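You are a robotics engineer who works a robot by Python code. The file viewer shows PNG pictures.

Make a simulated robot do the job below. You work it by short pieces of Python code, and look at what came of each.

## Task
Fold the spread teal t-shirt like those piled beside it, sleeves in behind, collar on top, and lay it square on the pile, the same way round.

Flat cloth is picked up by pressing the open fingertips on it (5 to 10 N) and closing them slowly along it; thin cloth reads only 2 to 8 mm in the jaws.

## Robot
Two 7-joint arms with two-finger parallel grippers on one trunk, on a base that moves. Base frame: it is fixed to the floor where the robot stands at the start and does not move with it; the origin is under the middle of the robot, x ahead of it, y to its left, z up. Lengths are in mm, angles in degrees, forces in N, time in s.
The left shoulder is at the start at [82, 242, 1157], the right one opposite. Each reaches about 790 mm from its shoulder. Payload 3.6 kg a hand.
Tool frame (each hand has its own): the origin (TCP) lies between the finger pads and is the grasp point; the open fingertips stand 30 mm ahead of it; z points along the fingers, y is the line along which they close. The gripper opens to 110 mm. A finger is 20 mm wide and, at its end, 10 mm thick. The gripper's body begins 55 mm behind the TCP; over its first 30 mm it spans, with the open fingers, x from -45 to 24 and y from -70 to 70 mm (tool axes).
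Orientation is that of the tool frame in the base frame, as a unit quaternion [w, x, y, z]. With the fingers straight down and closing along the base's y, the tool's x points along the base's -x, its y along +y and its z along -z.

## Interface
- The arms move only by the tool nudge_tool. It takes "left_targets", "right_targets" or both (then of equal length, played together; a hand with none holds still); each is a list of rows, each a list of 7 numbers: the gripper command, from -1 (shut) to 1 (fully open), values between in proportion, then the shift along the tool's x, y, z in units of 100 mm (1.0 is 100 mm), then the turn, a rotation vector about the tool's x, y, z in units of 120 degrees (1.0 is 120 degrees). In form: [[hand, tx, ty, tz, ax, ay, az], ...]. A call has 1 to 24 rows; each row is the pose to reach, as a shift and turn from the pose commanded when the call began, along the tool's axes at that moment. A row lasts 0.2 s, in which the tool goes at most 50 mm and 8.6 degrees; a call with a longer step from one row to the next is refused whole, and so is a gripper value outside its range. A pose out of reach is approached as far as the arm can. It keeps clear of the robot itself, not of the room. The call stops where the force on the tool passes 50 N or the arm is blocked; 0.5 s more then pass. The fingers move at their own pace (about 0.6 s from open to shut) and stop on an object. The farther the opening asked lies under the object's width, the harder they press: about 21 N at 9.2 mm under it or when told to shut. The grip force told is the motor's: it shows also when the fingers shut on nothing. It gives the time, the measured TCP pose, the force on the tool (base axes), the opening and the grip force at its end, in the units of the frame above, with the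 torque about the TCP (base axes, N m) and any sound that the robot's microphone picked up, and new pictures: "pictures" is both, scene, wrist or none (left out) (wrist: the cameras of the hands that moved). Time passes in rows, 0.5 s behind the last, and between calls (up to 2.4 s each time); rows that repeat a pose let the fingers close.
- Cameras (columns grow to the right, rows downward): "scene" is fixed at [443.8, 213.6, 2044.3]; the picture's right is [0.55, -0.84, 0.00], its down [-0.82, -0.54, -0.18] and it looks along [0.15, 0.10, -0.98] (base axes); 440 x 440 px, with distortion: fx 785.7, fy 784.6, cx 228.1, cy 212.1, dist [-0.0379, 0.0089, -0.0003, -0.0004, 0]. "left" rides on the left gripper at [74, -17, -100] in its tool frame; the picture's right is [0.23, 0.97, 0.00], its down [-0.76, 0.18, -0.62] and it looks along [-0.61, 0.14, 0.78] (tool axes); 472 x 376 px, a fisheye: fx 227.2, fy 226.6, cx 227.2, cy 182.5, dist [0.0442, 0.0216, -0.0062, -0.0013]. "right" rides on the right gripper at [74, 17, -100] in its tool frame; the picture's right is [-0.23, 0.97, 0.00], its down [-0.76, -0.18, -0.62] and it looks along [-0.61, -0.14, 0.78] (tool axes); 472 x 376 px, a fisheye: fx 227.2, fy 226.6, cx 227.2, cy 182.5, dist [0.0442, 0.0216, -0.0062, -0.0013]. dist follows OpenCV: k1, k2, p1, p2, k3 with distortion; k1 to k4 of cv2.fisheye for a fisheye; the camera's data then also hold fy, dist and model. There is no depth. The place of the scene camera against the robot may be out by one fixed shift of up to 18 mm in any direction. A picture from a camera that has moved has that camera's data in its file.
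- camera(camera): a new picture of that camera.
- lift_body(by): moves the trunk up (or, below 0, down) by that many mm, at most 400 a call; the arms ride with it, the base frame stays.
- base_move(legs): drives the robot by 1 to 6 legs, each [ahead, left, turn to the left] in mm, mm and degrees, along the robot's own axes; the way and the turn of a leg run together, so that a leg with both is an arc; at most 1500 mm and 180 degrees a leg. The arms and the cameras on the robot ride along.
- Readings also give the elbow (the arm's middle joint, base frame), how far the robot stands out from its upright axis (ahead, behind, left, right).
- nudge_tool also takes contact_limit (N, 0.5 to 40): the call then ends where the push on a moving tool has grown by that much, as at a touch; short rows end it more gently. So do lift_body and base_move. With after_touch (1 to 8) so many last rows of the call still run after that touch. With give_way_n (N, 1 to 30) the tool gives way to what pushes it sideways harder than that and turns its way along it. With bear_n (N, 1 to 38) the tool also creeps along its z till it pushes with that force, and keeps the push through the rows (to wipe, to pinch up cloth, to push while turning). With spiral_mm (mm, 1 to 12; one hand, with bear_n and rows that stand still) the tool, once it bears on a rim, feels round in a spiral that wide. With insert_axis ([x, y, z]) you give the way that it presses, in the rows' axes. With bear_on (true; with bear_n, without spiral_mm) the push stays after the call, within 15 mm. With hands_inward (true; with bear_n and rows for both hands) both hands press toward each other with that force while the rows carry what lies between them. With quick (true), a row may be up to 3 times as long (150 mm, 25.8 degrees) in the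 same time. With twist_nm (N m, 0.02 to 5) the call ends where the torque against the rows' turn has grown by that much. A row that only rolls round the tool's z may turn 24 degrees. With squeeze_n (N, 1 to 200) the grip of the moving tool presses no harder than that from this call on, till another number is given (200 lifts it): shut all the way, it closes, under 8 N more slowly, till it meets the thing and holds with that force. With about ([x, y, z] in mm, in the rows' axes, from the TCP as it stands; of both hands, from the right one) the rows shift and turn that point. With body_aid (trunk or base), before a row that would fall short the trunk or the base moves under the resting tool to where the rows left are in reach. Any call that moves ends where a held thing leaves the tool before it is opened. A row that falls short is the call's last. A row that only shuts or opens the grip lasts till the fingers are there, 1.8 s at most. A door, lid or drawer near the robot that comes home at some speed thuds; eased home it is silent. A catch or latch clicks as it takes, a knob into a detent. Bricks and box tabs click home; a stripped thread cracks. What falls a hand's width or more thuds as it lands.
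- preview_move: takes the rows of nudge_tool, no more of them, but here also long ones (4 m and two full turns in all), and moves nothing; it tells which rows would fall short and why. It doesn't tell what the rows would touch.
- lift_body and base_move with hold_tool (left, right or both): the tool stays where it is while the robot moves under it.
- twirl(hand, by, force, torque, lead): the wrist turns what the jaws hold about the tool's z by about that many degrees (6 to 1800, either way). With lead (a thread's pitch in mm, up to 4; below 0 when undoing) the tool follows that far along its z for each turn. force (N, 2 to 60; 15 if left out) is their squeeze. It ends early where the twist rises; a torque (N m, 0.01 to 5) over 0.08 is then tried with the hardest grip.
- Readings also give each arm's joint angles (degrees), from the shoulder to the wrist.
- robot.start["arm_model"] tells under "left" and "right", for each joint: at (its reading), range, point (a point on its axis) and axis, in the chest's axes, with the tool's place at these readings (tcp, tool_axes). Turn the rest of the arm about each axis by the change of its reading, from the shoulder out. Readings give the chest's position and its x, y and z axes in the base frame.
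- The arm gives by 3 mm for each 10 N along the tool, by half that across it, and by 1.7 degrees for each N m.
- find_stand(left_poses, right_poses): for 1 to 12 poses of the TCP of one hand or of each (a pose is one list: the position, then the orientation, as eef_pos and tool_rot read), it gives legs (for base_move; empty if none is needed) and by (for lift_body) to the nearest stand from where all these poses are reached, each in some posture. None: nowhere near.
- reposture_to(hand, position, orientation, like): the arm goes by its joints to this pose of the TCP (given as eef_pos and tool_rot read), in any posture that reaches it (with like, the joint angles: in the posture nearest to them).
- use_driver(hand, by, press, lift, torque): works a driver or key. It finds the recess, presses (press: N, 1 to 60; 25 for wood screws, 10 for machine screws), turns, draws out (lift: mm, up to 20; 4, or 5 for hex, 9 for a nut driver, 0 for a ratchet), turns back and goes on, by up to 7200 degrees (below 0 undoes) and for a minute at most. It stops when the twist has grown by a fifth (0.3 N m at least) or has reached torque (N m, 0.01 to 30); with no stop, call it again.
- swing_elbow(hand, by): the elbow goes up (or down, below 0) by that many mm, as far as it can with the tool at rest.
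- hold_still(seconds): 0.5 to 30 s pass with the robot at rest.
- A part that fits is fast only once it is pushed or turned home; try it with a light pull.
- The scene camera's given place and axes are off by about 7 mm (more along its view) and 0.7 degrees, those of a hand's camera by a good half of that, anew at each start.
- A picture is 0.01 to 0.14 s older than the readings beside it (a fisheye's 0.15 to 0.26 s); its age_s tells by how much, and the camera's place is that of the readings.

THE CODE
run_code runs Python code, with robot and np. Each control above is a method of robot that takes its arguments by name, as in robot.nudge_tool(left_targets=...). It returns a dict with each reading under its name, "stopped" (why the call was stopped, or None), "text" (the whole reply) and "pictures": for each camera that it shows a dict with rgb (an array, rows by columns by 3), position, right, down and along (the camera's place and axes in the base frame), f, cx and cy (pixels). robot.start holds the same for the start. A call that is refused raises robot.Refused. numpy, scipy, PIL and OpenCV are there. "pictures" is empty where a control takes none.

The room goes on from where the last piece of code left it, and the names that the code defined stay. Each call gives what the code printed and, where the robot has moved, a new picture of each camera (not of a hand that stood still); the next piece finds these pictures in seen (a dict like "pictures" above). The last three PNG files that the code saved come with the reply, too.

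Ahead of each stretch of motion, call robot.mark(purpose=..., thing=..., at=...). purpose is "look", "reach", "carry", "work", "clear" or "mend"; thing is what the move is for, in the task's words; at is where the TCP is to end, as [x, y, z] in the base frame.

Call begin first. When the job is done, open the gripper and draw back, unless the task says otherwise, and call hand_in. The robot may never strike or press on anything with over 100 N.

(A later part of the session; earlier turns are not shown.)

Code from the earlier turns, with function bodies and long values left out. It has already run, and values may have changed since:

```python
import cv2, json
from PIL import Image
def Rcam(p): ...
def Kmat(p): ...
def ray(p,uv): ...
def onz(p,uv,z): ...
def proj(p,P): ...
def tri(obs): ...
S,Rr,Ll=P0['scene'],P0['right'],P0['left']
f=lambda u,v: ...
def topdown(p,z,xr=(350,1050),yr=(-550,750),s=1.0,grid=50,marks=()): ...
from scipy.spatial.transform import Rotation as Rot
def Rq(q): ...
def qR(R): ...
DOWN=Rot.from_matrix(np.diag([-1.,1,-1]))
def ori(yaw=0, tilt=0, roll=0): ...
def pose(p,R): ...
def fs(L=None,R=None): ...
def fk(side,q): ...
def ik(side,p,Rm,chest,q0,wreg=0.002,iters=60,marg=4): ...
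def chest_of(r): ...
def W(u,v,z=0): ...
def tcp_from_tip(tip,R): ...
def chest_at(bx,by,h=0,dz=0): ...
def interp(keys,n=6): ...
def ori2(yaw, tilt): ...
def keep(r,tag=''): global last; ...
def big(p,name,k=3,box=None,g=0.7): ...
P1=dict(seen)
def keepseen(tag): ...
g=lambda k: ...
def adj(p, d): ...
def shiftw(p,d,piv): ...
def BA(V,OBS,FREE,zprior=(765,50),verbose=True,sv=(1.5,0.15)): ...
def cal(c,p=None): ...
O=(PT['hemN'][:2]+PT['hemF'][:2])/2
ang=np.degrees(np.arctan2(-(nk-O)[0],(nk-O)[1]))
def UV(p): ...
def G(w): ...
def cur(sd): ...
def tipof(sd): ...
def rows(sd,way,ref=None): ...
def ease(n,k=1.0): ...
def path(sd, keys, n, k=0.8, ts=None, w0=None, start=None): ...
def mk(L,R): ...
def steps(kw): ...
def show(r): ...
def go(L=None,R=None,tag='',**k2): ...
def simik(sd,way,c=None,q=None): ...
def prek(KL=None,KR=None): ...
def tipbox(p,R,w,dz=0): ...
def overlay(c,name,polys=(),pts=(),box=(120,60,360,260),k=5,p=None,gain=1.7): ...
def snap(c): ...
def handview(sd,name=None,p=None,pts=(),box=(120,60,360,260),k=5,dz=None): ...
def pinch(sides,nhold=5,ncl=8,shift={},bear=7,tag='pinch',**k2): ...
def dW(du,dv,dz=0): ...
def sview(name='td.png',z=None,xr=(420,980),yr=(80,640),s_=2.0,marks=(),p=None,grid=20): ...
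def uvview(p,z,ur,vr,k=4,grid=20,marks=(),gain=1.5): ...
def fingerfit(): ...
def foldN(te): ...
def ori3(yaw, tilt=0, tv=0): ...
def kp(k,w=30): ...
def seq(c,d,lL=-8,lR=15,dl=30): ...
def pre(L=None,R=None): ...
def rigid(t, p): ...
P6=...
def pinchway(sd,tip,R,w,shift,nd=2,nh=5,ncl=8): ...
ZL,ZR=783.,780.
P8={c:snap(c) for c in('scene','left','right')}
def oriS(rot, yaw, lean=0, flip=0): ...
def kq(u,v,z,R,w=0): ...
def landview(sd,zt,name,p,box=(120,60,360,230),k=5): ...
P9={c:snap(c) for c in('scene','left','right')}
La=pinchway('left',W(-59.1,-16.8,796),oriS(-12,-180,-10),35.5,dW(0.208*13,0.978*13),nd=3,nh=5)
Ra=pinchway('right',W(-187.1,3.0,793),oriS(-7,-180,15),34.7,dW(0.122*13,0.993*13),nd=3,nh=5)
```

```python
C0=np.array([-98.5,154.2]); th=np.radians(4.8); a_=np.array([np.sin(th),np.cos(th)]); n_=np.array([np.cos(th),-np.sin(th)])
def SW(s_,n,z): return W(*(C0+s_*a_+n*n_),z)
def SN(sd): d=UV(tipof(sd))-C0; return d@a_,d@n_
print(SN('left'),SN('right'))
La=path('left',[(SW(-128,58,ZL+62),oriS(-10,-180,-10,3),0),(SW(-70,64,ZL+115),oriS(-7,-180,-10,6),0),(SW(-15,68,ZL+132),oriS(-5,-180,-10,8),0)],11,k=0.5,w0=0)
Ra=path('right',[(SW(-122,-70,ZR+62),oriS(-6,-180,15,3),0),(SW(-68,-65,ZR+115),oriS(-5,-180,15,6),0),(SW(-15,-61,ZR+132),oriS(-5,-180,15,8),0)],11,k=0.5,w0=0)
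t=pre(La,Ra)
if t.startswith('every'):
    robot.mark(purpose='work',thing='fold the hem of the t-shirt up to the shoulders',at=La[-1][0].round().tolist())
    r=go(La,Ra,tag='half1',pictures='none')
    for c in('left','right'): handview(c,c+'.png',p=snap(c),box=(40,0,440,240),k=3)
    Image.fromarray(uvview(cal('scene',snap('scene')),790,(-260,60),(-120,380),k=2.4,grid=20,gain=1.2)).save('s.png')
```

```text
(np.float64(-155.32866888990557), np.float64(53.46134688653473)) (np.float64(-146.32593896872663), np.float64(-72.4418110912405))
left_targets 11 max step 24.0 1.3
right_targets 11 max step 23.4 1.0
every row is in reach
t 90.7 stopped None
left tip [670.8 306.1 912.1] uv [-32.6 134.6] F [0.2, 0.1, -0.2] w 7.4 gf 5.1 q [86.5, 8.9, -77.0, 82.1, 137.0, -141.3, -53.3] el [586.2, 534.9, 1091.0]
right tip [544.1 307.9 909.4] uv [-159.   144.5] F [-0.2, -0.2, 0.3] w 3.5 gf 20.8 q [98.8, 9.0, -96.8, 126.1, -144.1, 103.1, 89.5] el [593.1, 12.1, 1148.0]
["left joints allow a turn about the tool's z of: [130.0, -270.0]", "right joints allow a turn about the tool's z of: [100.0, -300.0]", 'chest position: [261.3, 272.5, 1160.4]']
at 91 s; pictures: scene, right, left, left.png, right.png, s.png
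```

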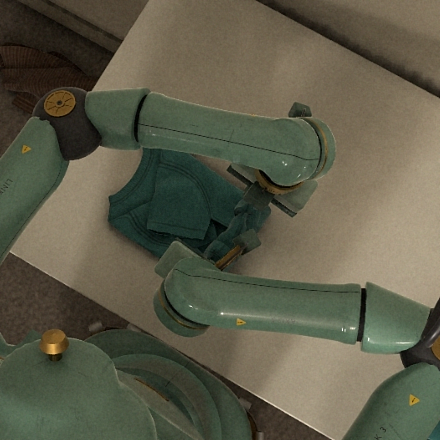

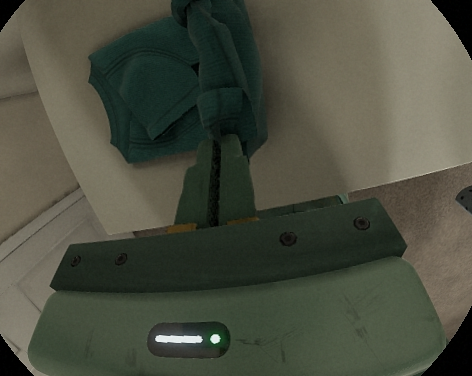

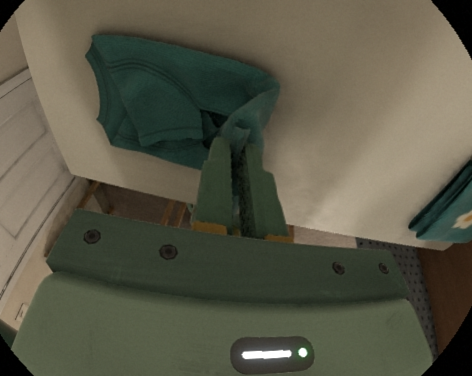

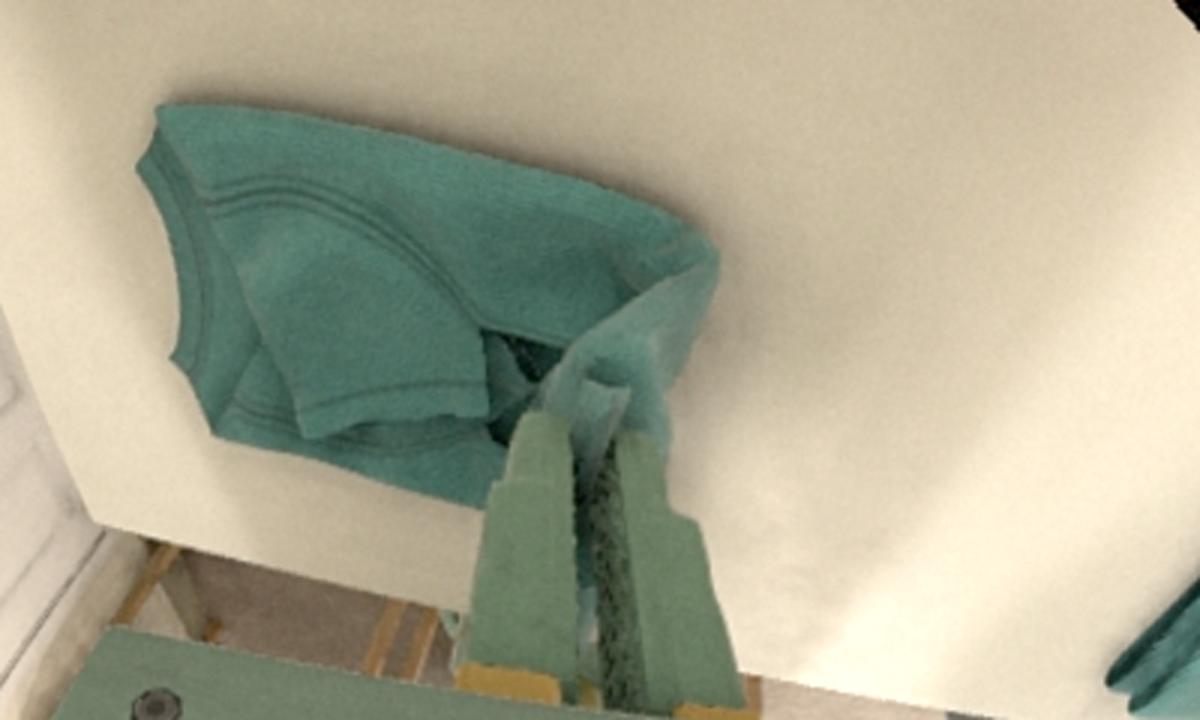

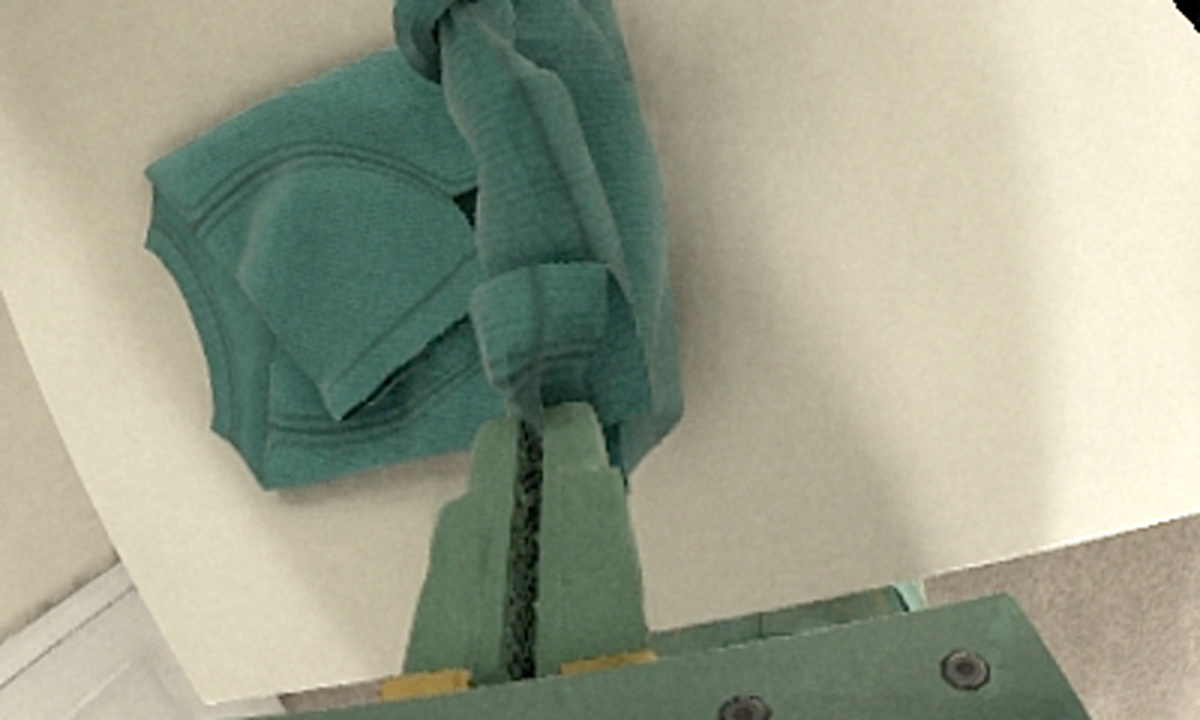

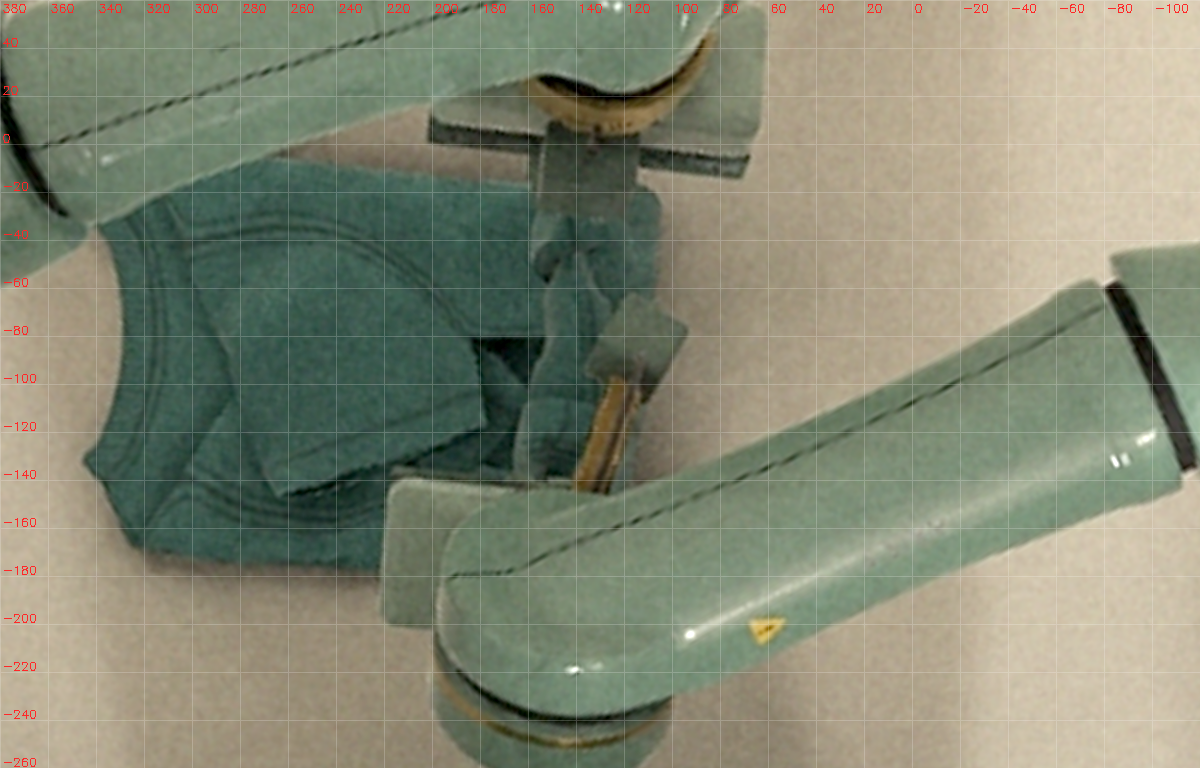

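```python
La=path('left',[(SW(45,69,ZL+118),oriS(-5,-180,-10,8),0),(SW(96,69,ZL+75),oriS(-5,-180,-10,6),0),(SW(122,69,ZL+30),oriS(-5,-180,-10,4),0)],11,k=0.5,w0=0)
Ra=path('right',[(SW(45,-61,ZR+118),oriS(-5,-180,15,8),0),(SW(96,-61,ZR+75),oriS(-5,-180,15,6),0),(SW(122,-61,ZR+30),oriS(-5,-180,15,4),0)],11,k=0.5,w0=0)
t=pre(La,Ra)
def snview(p,z,name,sr=(-60,230),nr=(-130,130),k=3.5,grid=10,gain=1.4):
    global O,ang
    O_,ang_=O.copy(),ang
    try:
        O=W(*C0)[:2]; ang=ang_-np.degrees(th); im=uvview(p,z,nr,sr,k=k,grid=grid,gain=gain)
    finally: O,ang=O_,ang_
    Image.fromarray(im).save(name)
if t.startswith('every'):
    robot.mark(purpose='work',thing='fold the hem of the t-shirt up to the shoulders',at=La[-1][0].round().tolist())
    r=go(La,Ra,tag='half2',pictures='none')
    for c in('left','right'): handview(c,c+'.png',p=snap(c),box=(40,0,472,260),k=3)
    snview(cal('scene',snap('scene')),795,'s.png')
```

```text
left_targets 11 max step 21.9 0.7
right_targets 11 max step 22.0 0.7
every row is in reach
t 93.3 stopped None
left tip [675.1 442.2 813.2] uv [-19.7 270.1] F [-0.5, 0.1, -0.1] w 7.8 gf 5.6 q [65.3, 28.7, -63.6, 91.5, 117.5, -136.7, -74.6] el [523.1, 641.9, 1006.1]
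right tip [545.2 444.4 809.3] uv [-149.2  280.6] F [0.1, -0.7, 0.2] w 3.5 gf 21.0 q [87.3, -18.6, -105.9, 88.7, -146.7, 96.3, 85.5] el [558.9, 157.9, 1087.0]
["left joints allow a turn about the tool's z of: [110.0, -280.0]", "right joints allow a turn about the tool's z of: [100.0, -270.0]", 'chest position: [261.3, 272.9, 1160.6]']
at 93 s; pictures: scene, right, left, left.png, right.png, s.png
```

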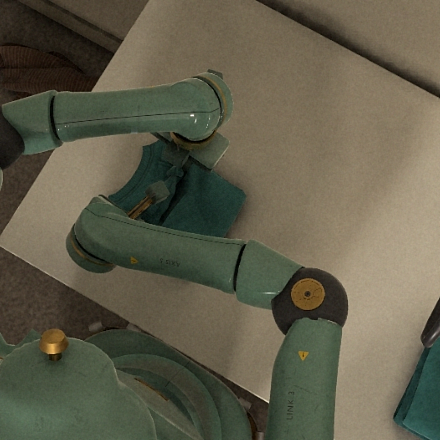

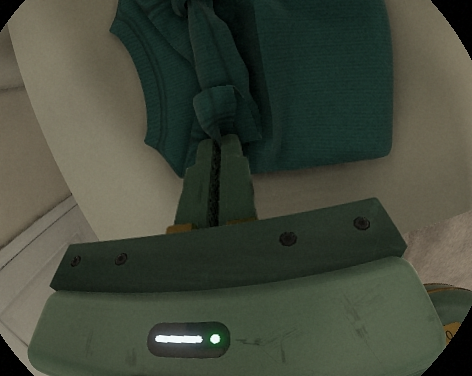

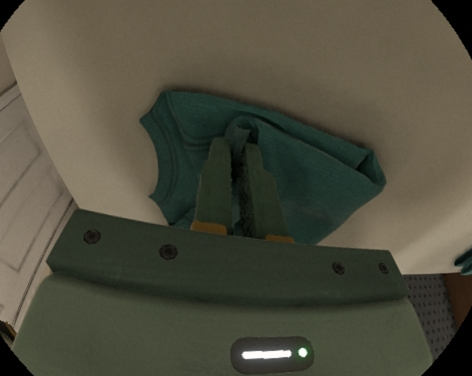

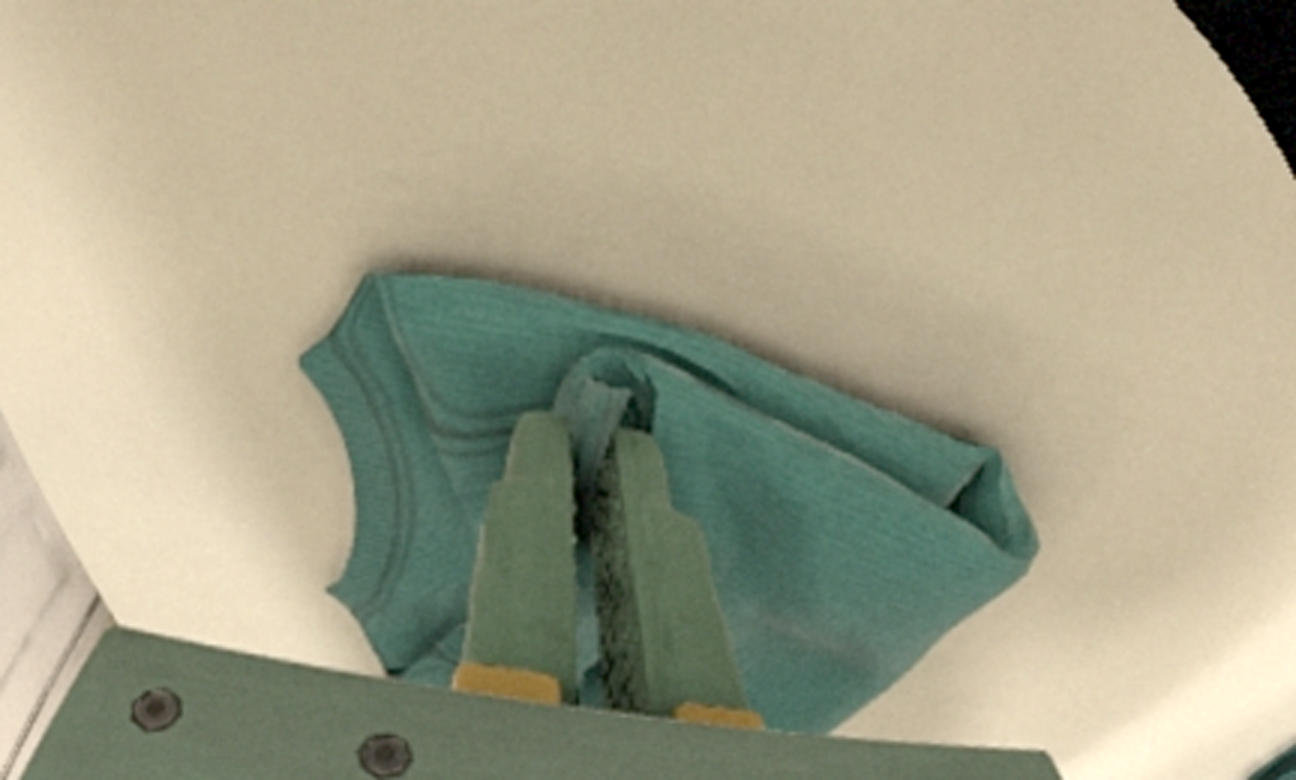

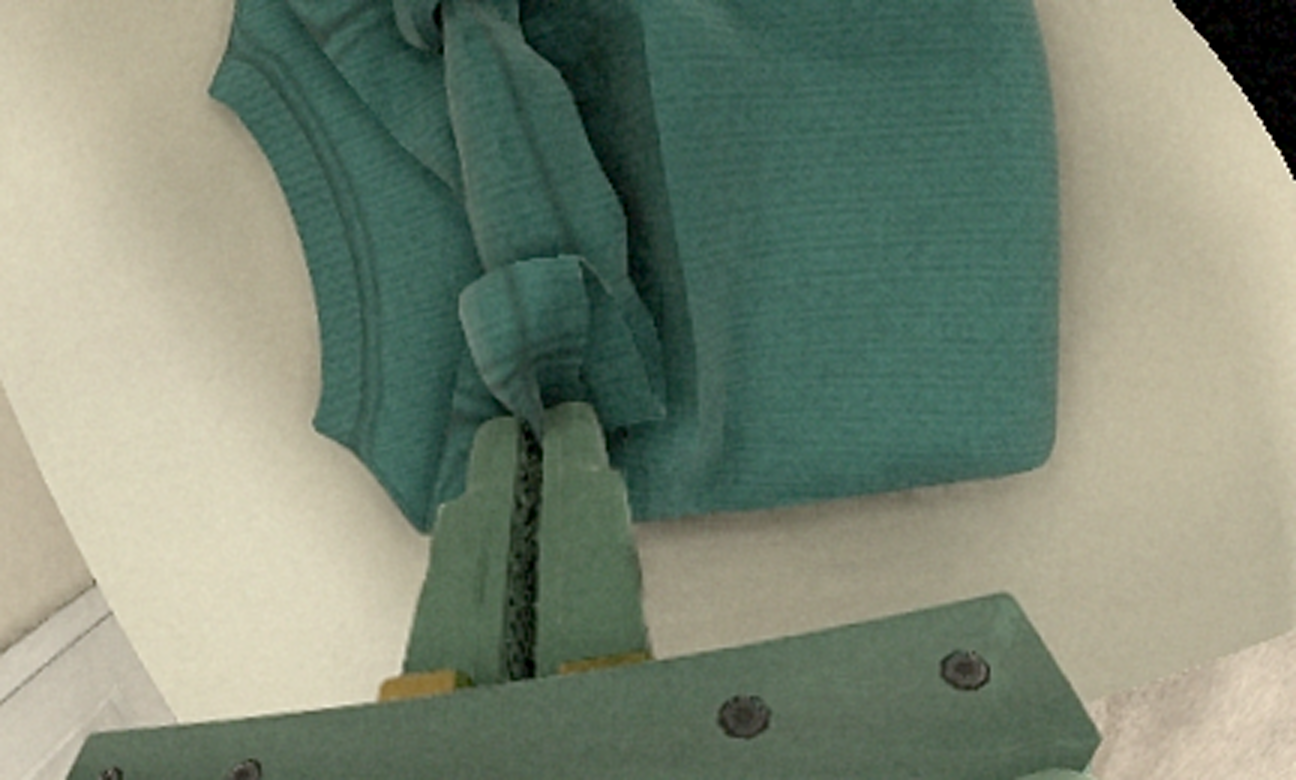

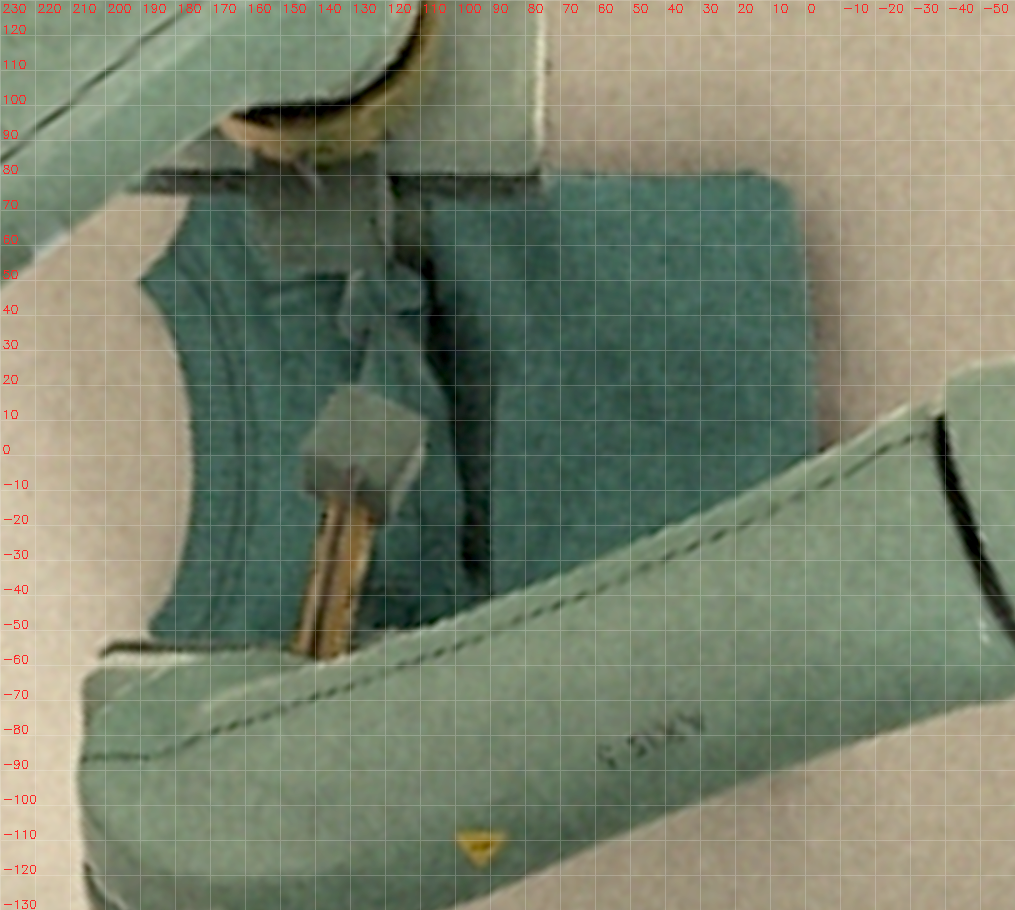

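```python
Pa={c:snap(c) for c in('scene','left','right')}
snview(cal('right',Pa['right']),800,'r.png',gain=1.7); snview(cal('left',Pa['left']),800,'l.png',gain=1.7)
La=path('left',[(SW(137,69,ZL+29),oriS(-5,-180,-10,5),26),(SW(165,69,ZL+28),oriS(-5,-180,-10,7),26),(SW(192,69,ZL+28),oriS(-5,-180,-10,8),26),(SW(195,69,ZL+62),oriS(-5,-180,-10,8),26)],13,k=0.3,w0=6,ts=[0,.24,.5,.76,1])
Ra=path('right',[(SW(139,-61,ZR+29),oriS(-5,-180,15,8),26),(SW(167,-61,ZR+28),oriS(-5,-180,14,14),26),(SW(194,-61,ZR+28),oriS(-5,-180,13,20),26),(SW(195,-61,ZR+62),oriS(-5,-180,13,20),26)],13,k=0.3,w0=4,ts=[0,.24,.5,.76,1])
t=pre(La,Ra)
```

```text
left_targets 13 max step 12.0 0.7
right_targets 13 max step 12.0 2.1
every row is in reach
at 93 s; pictures: scene, r.png, l.png
```

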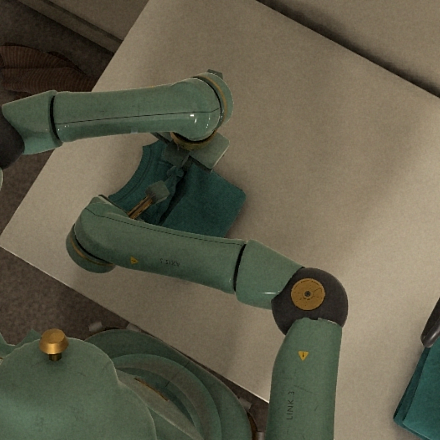

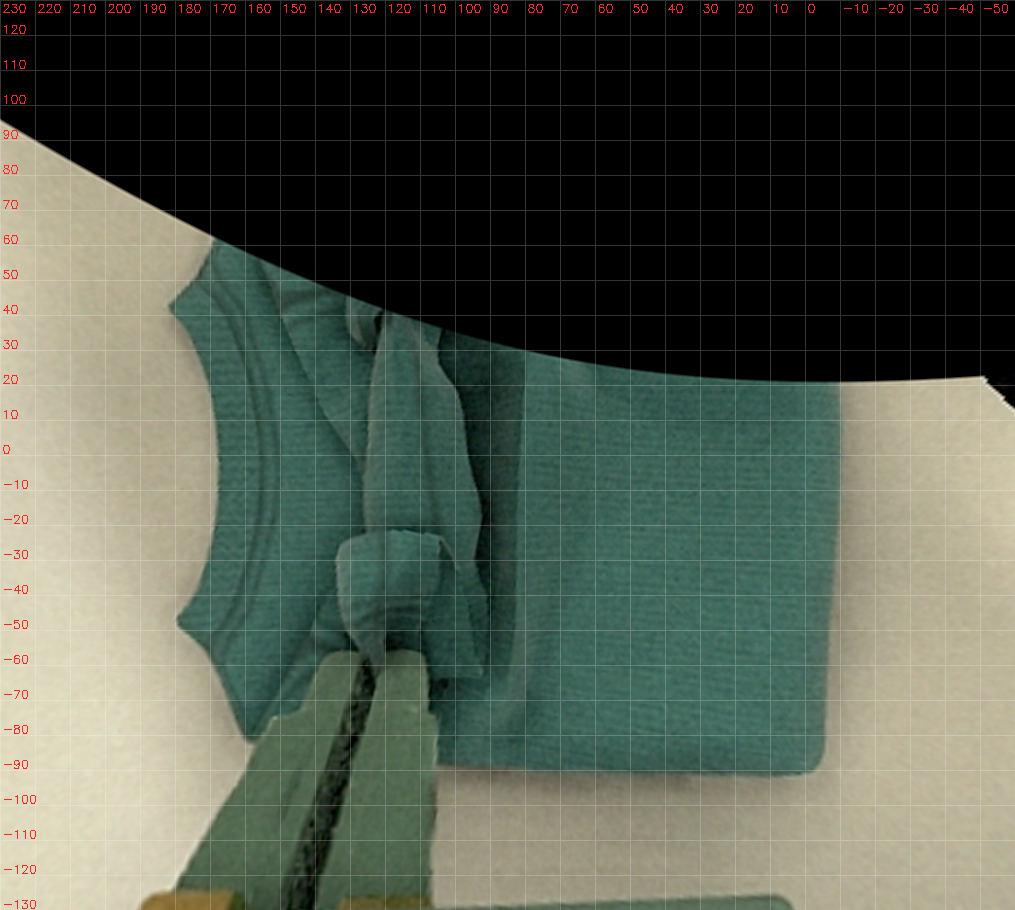

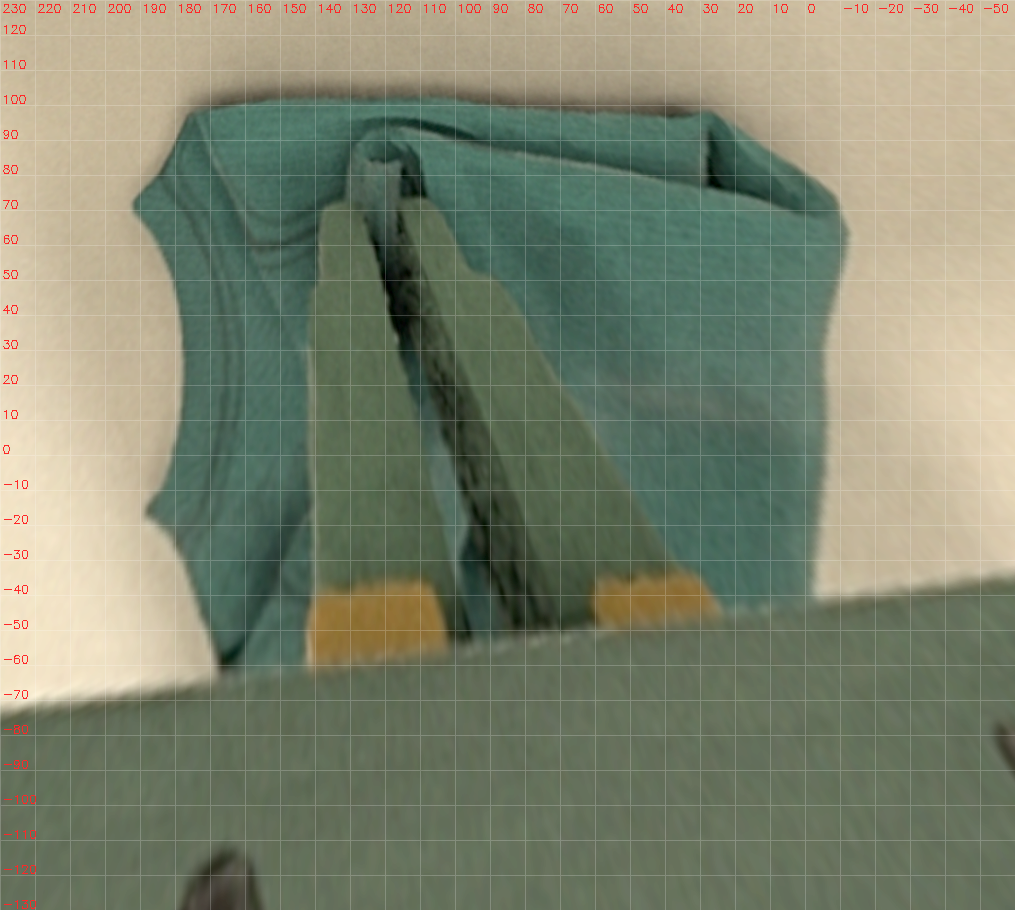

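```python
robot.mark(purpose='work',thing='lay the hem of the t-shirt flat',at=La[-1][0].round().tolist())
r=go(La,Ra,tag='relHem',pictures='none')
Pb={c:snap(c) for c in('scene','left','right')}
for c in('left','right'): handview(c,c+'.png',p=Pb[c],box=(120,0,472,260),k=3)
snview(cal('scene',Pb['scene']),798,'s.png')
```

```text
t 96.4 stopped None
left tip [676.3 515.4 845.2] uv [-13.7 343.2] F [0.0, 0.3, -0.8] w 25.7 gf 0.1 q [70.2, 38.9, -65.8, 95.9, 124.4, -140.0, -75.4] el [510.8, 690.1, 1039.1]
right tip [546.4 517.6 841.9] uv [-143.3  353.7] F [-0.3, -0.2, 0.5] w 26.5 gf 0.0 q [83.0, -19.8, -98.5, 85.4, -150.3, 86.3, 89.4] el [551.1, 164.0, 1071.1]
["left joints allow a turn about the tool's z of: [110.0, -280.0]", "right joints allow a turn about the tool's z of: [90.0, -270.0]", 'chest position: [261.2, 272.9, 1160.6]']
at 97 s; pictures: scene, right, left, left.png, right.png, s.png
```

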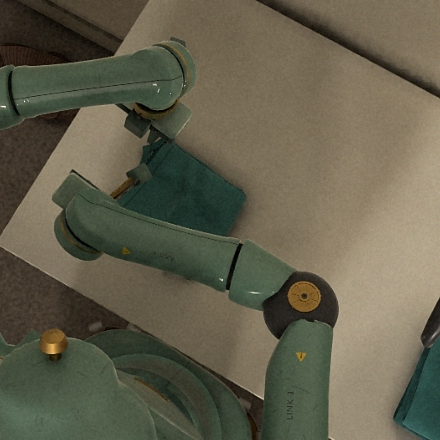

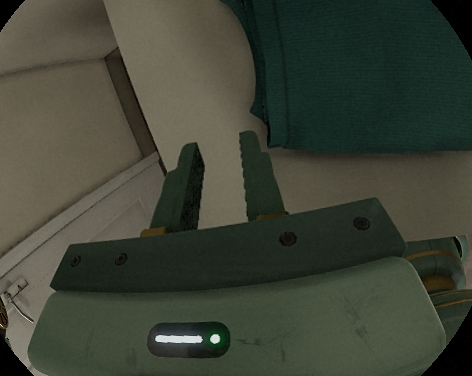

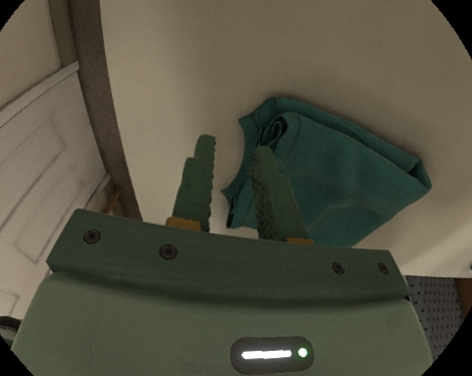

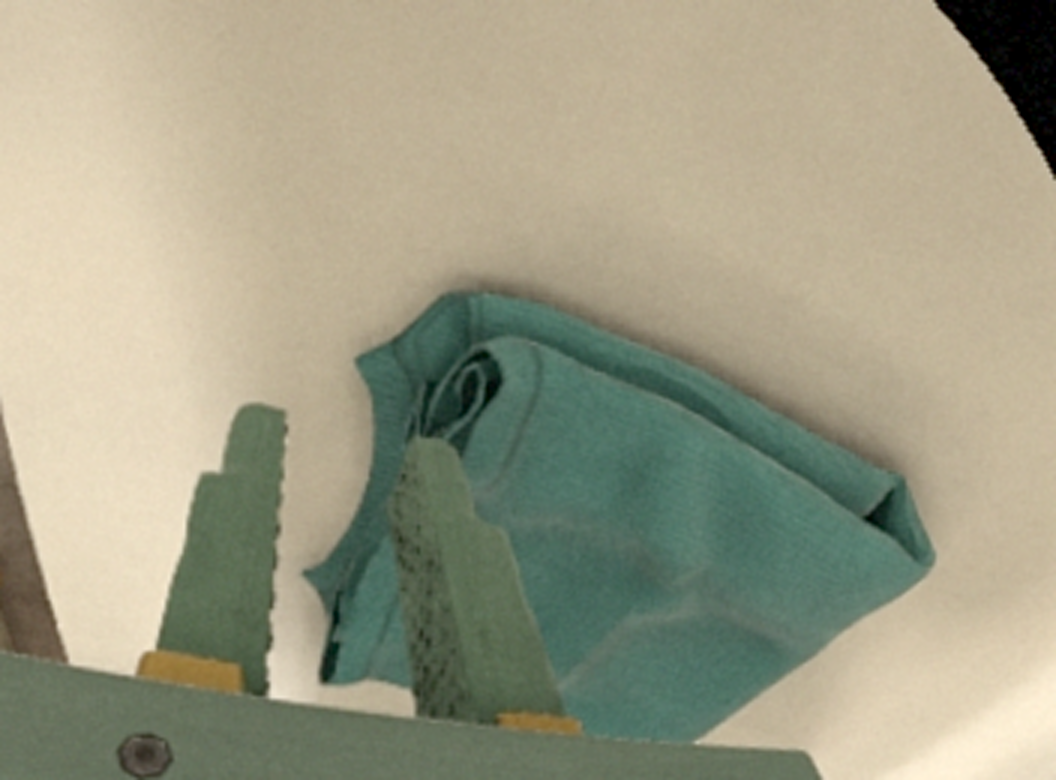

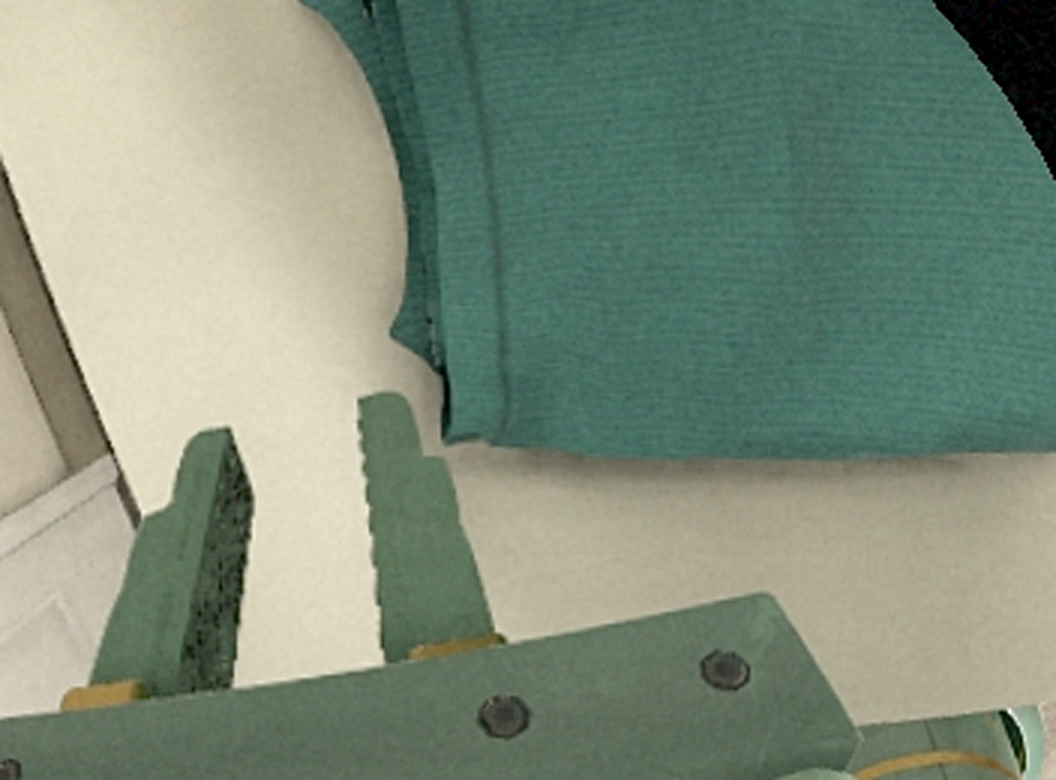

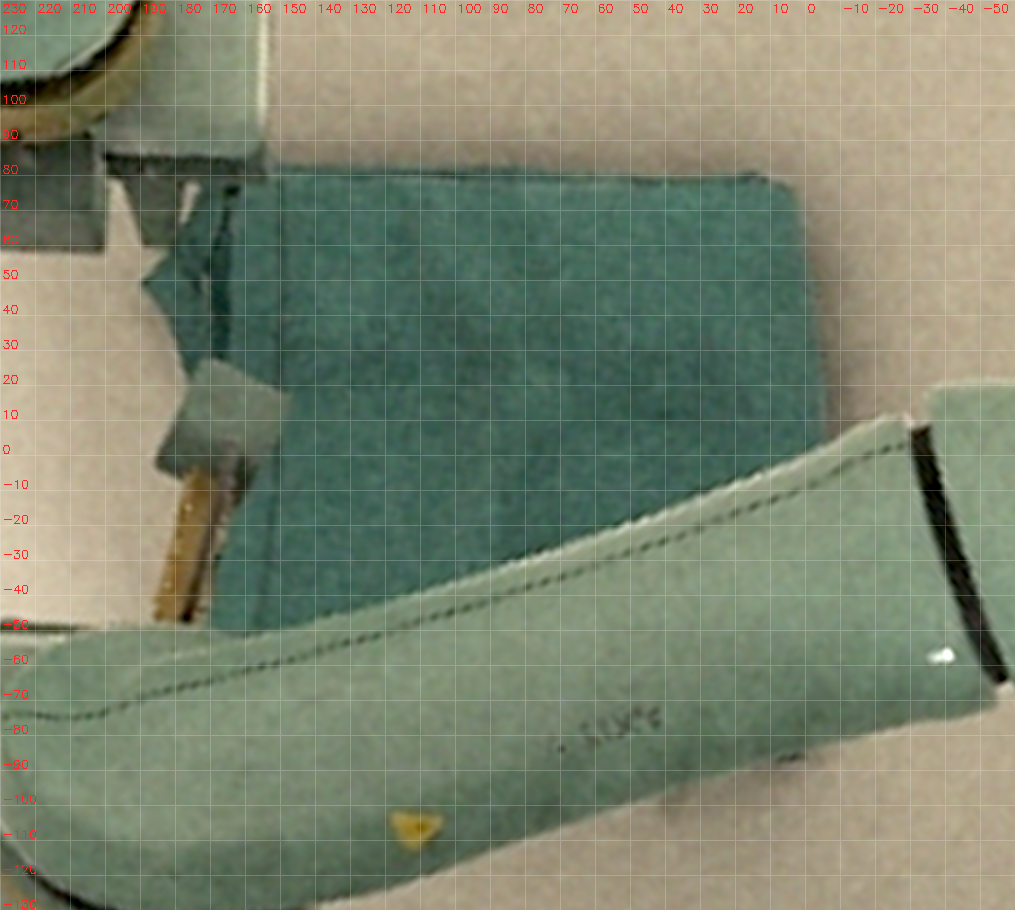

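```python
def br(a,k=2,g=0.6): return cv2.resize((255*np.clip(a/255.*1.3,0,1)**g).astype(np.uint8),None,fx=k,fy=k,interpolation=cv2.INTER_CUBIC)
ims=[Rr,P1['right'],P6['left'],P9['right']]
Image.fromarray(np.vstack([np.hstack([br(ims[0]['rgb']),br(ims[1]['rgb'])]),np.hstack([br(ims[2]['rgb']),br(ims[3]['rgb'])])])).save('a.png')
ims=[P9['left'],Pa['left'],Pb['left'],P8['left']]
Image.fromarray(np.vstack([np.hstack([br(ims[0]['rgb']),br(ims[1]['rgb'])]),np.hstack([br(ims[2]['rgb']),br(ims[3]['rgb'])])])).save('b.png')
```

```text
at 97 s; pictures: a.png, b.png
```

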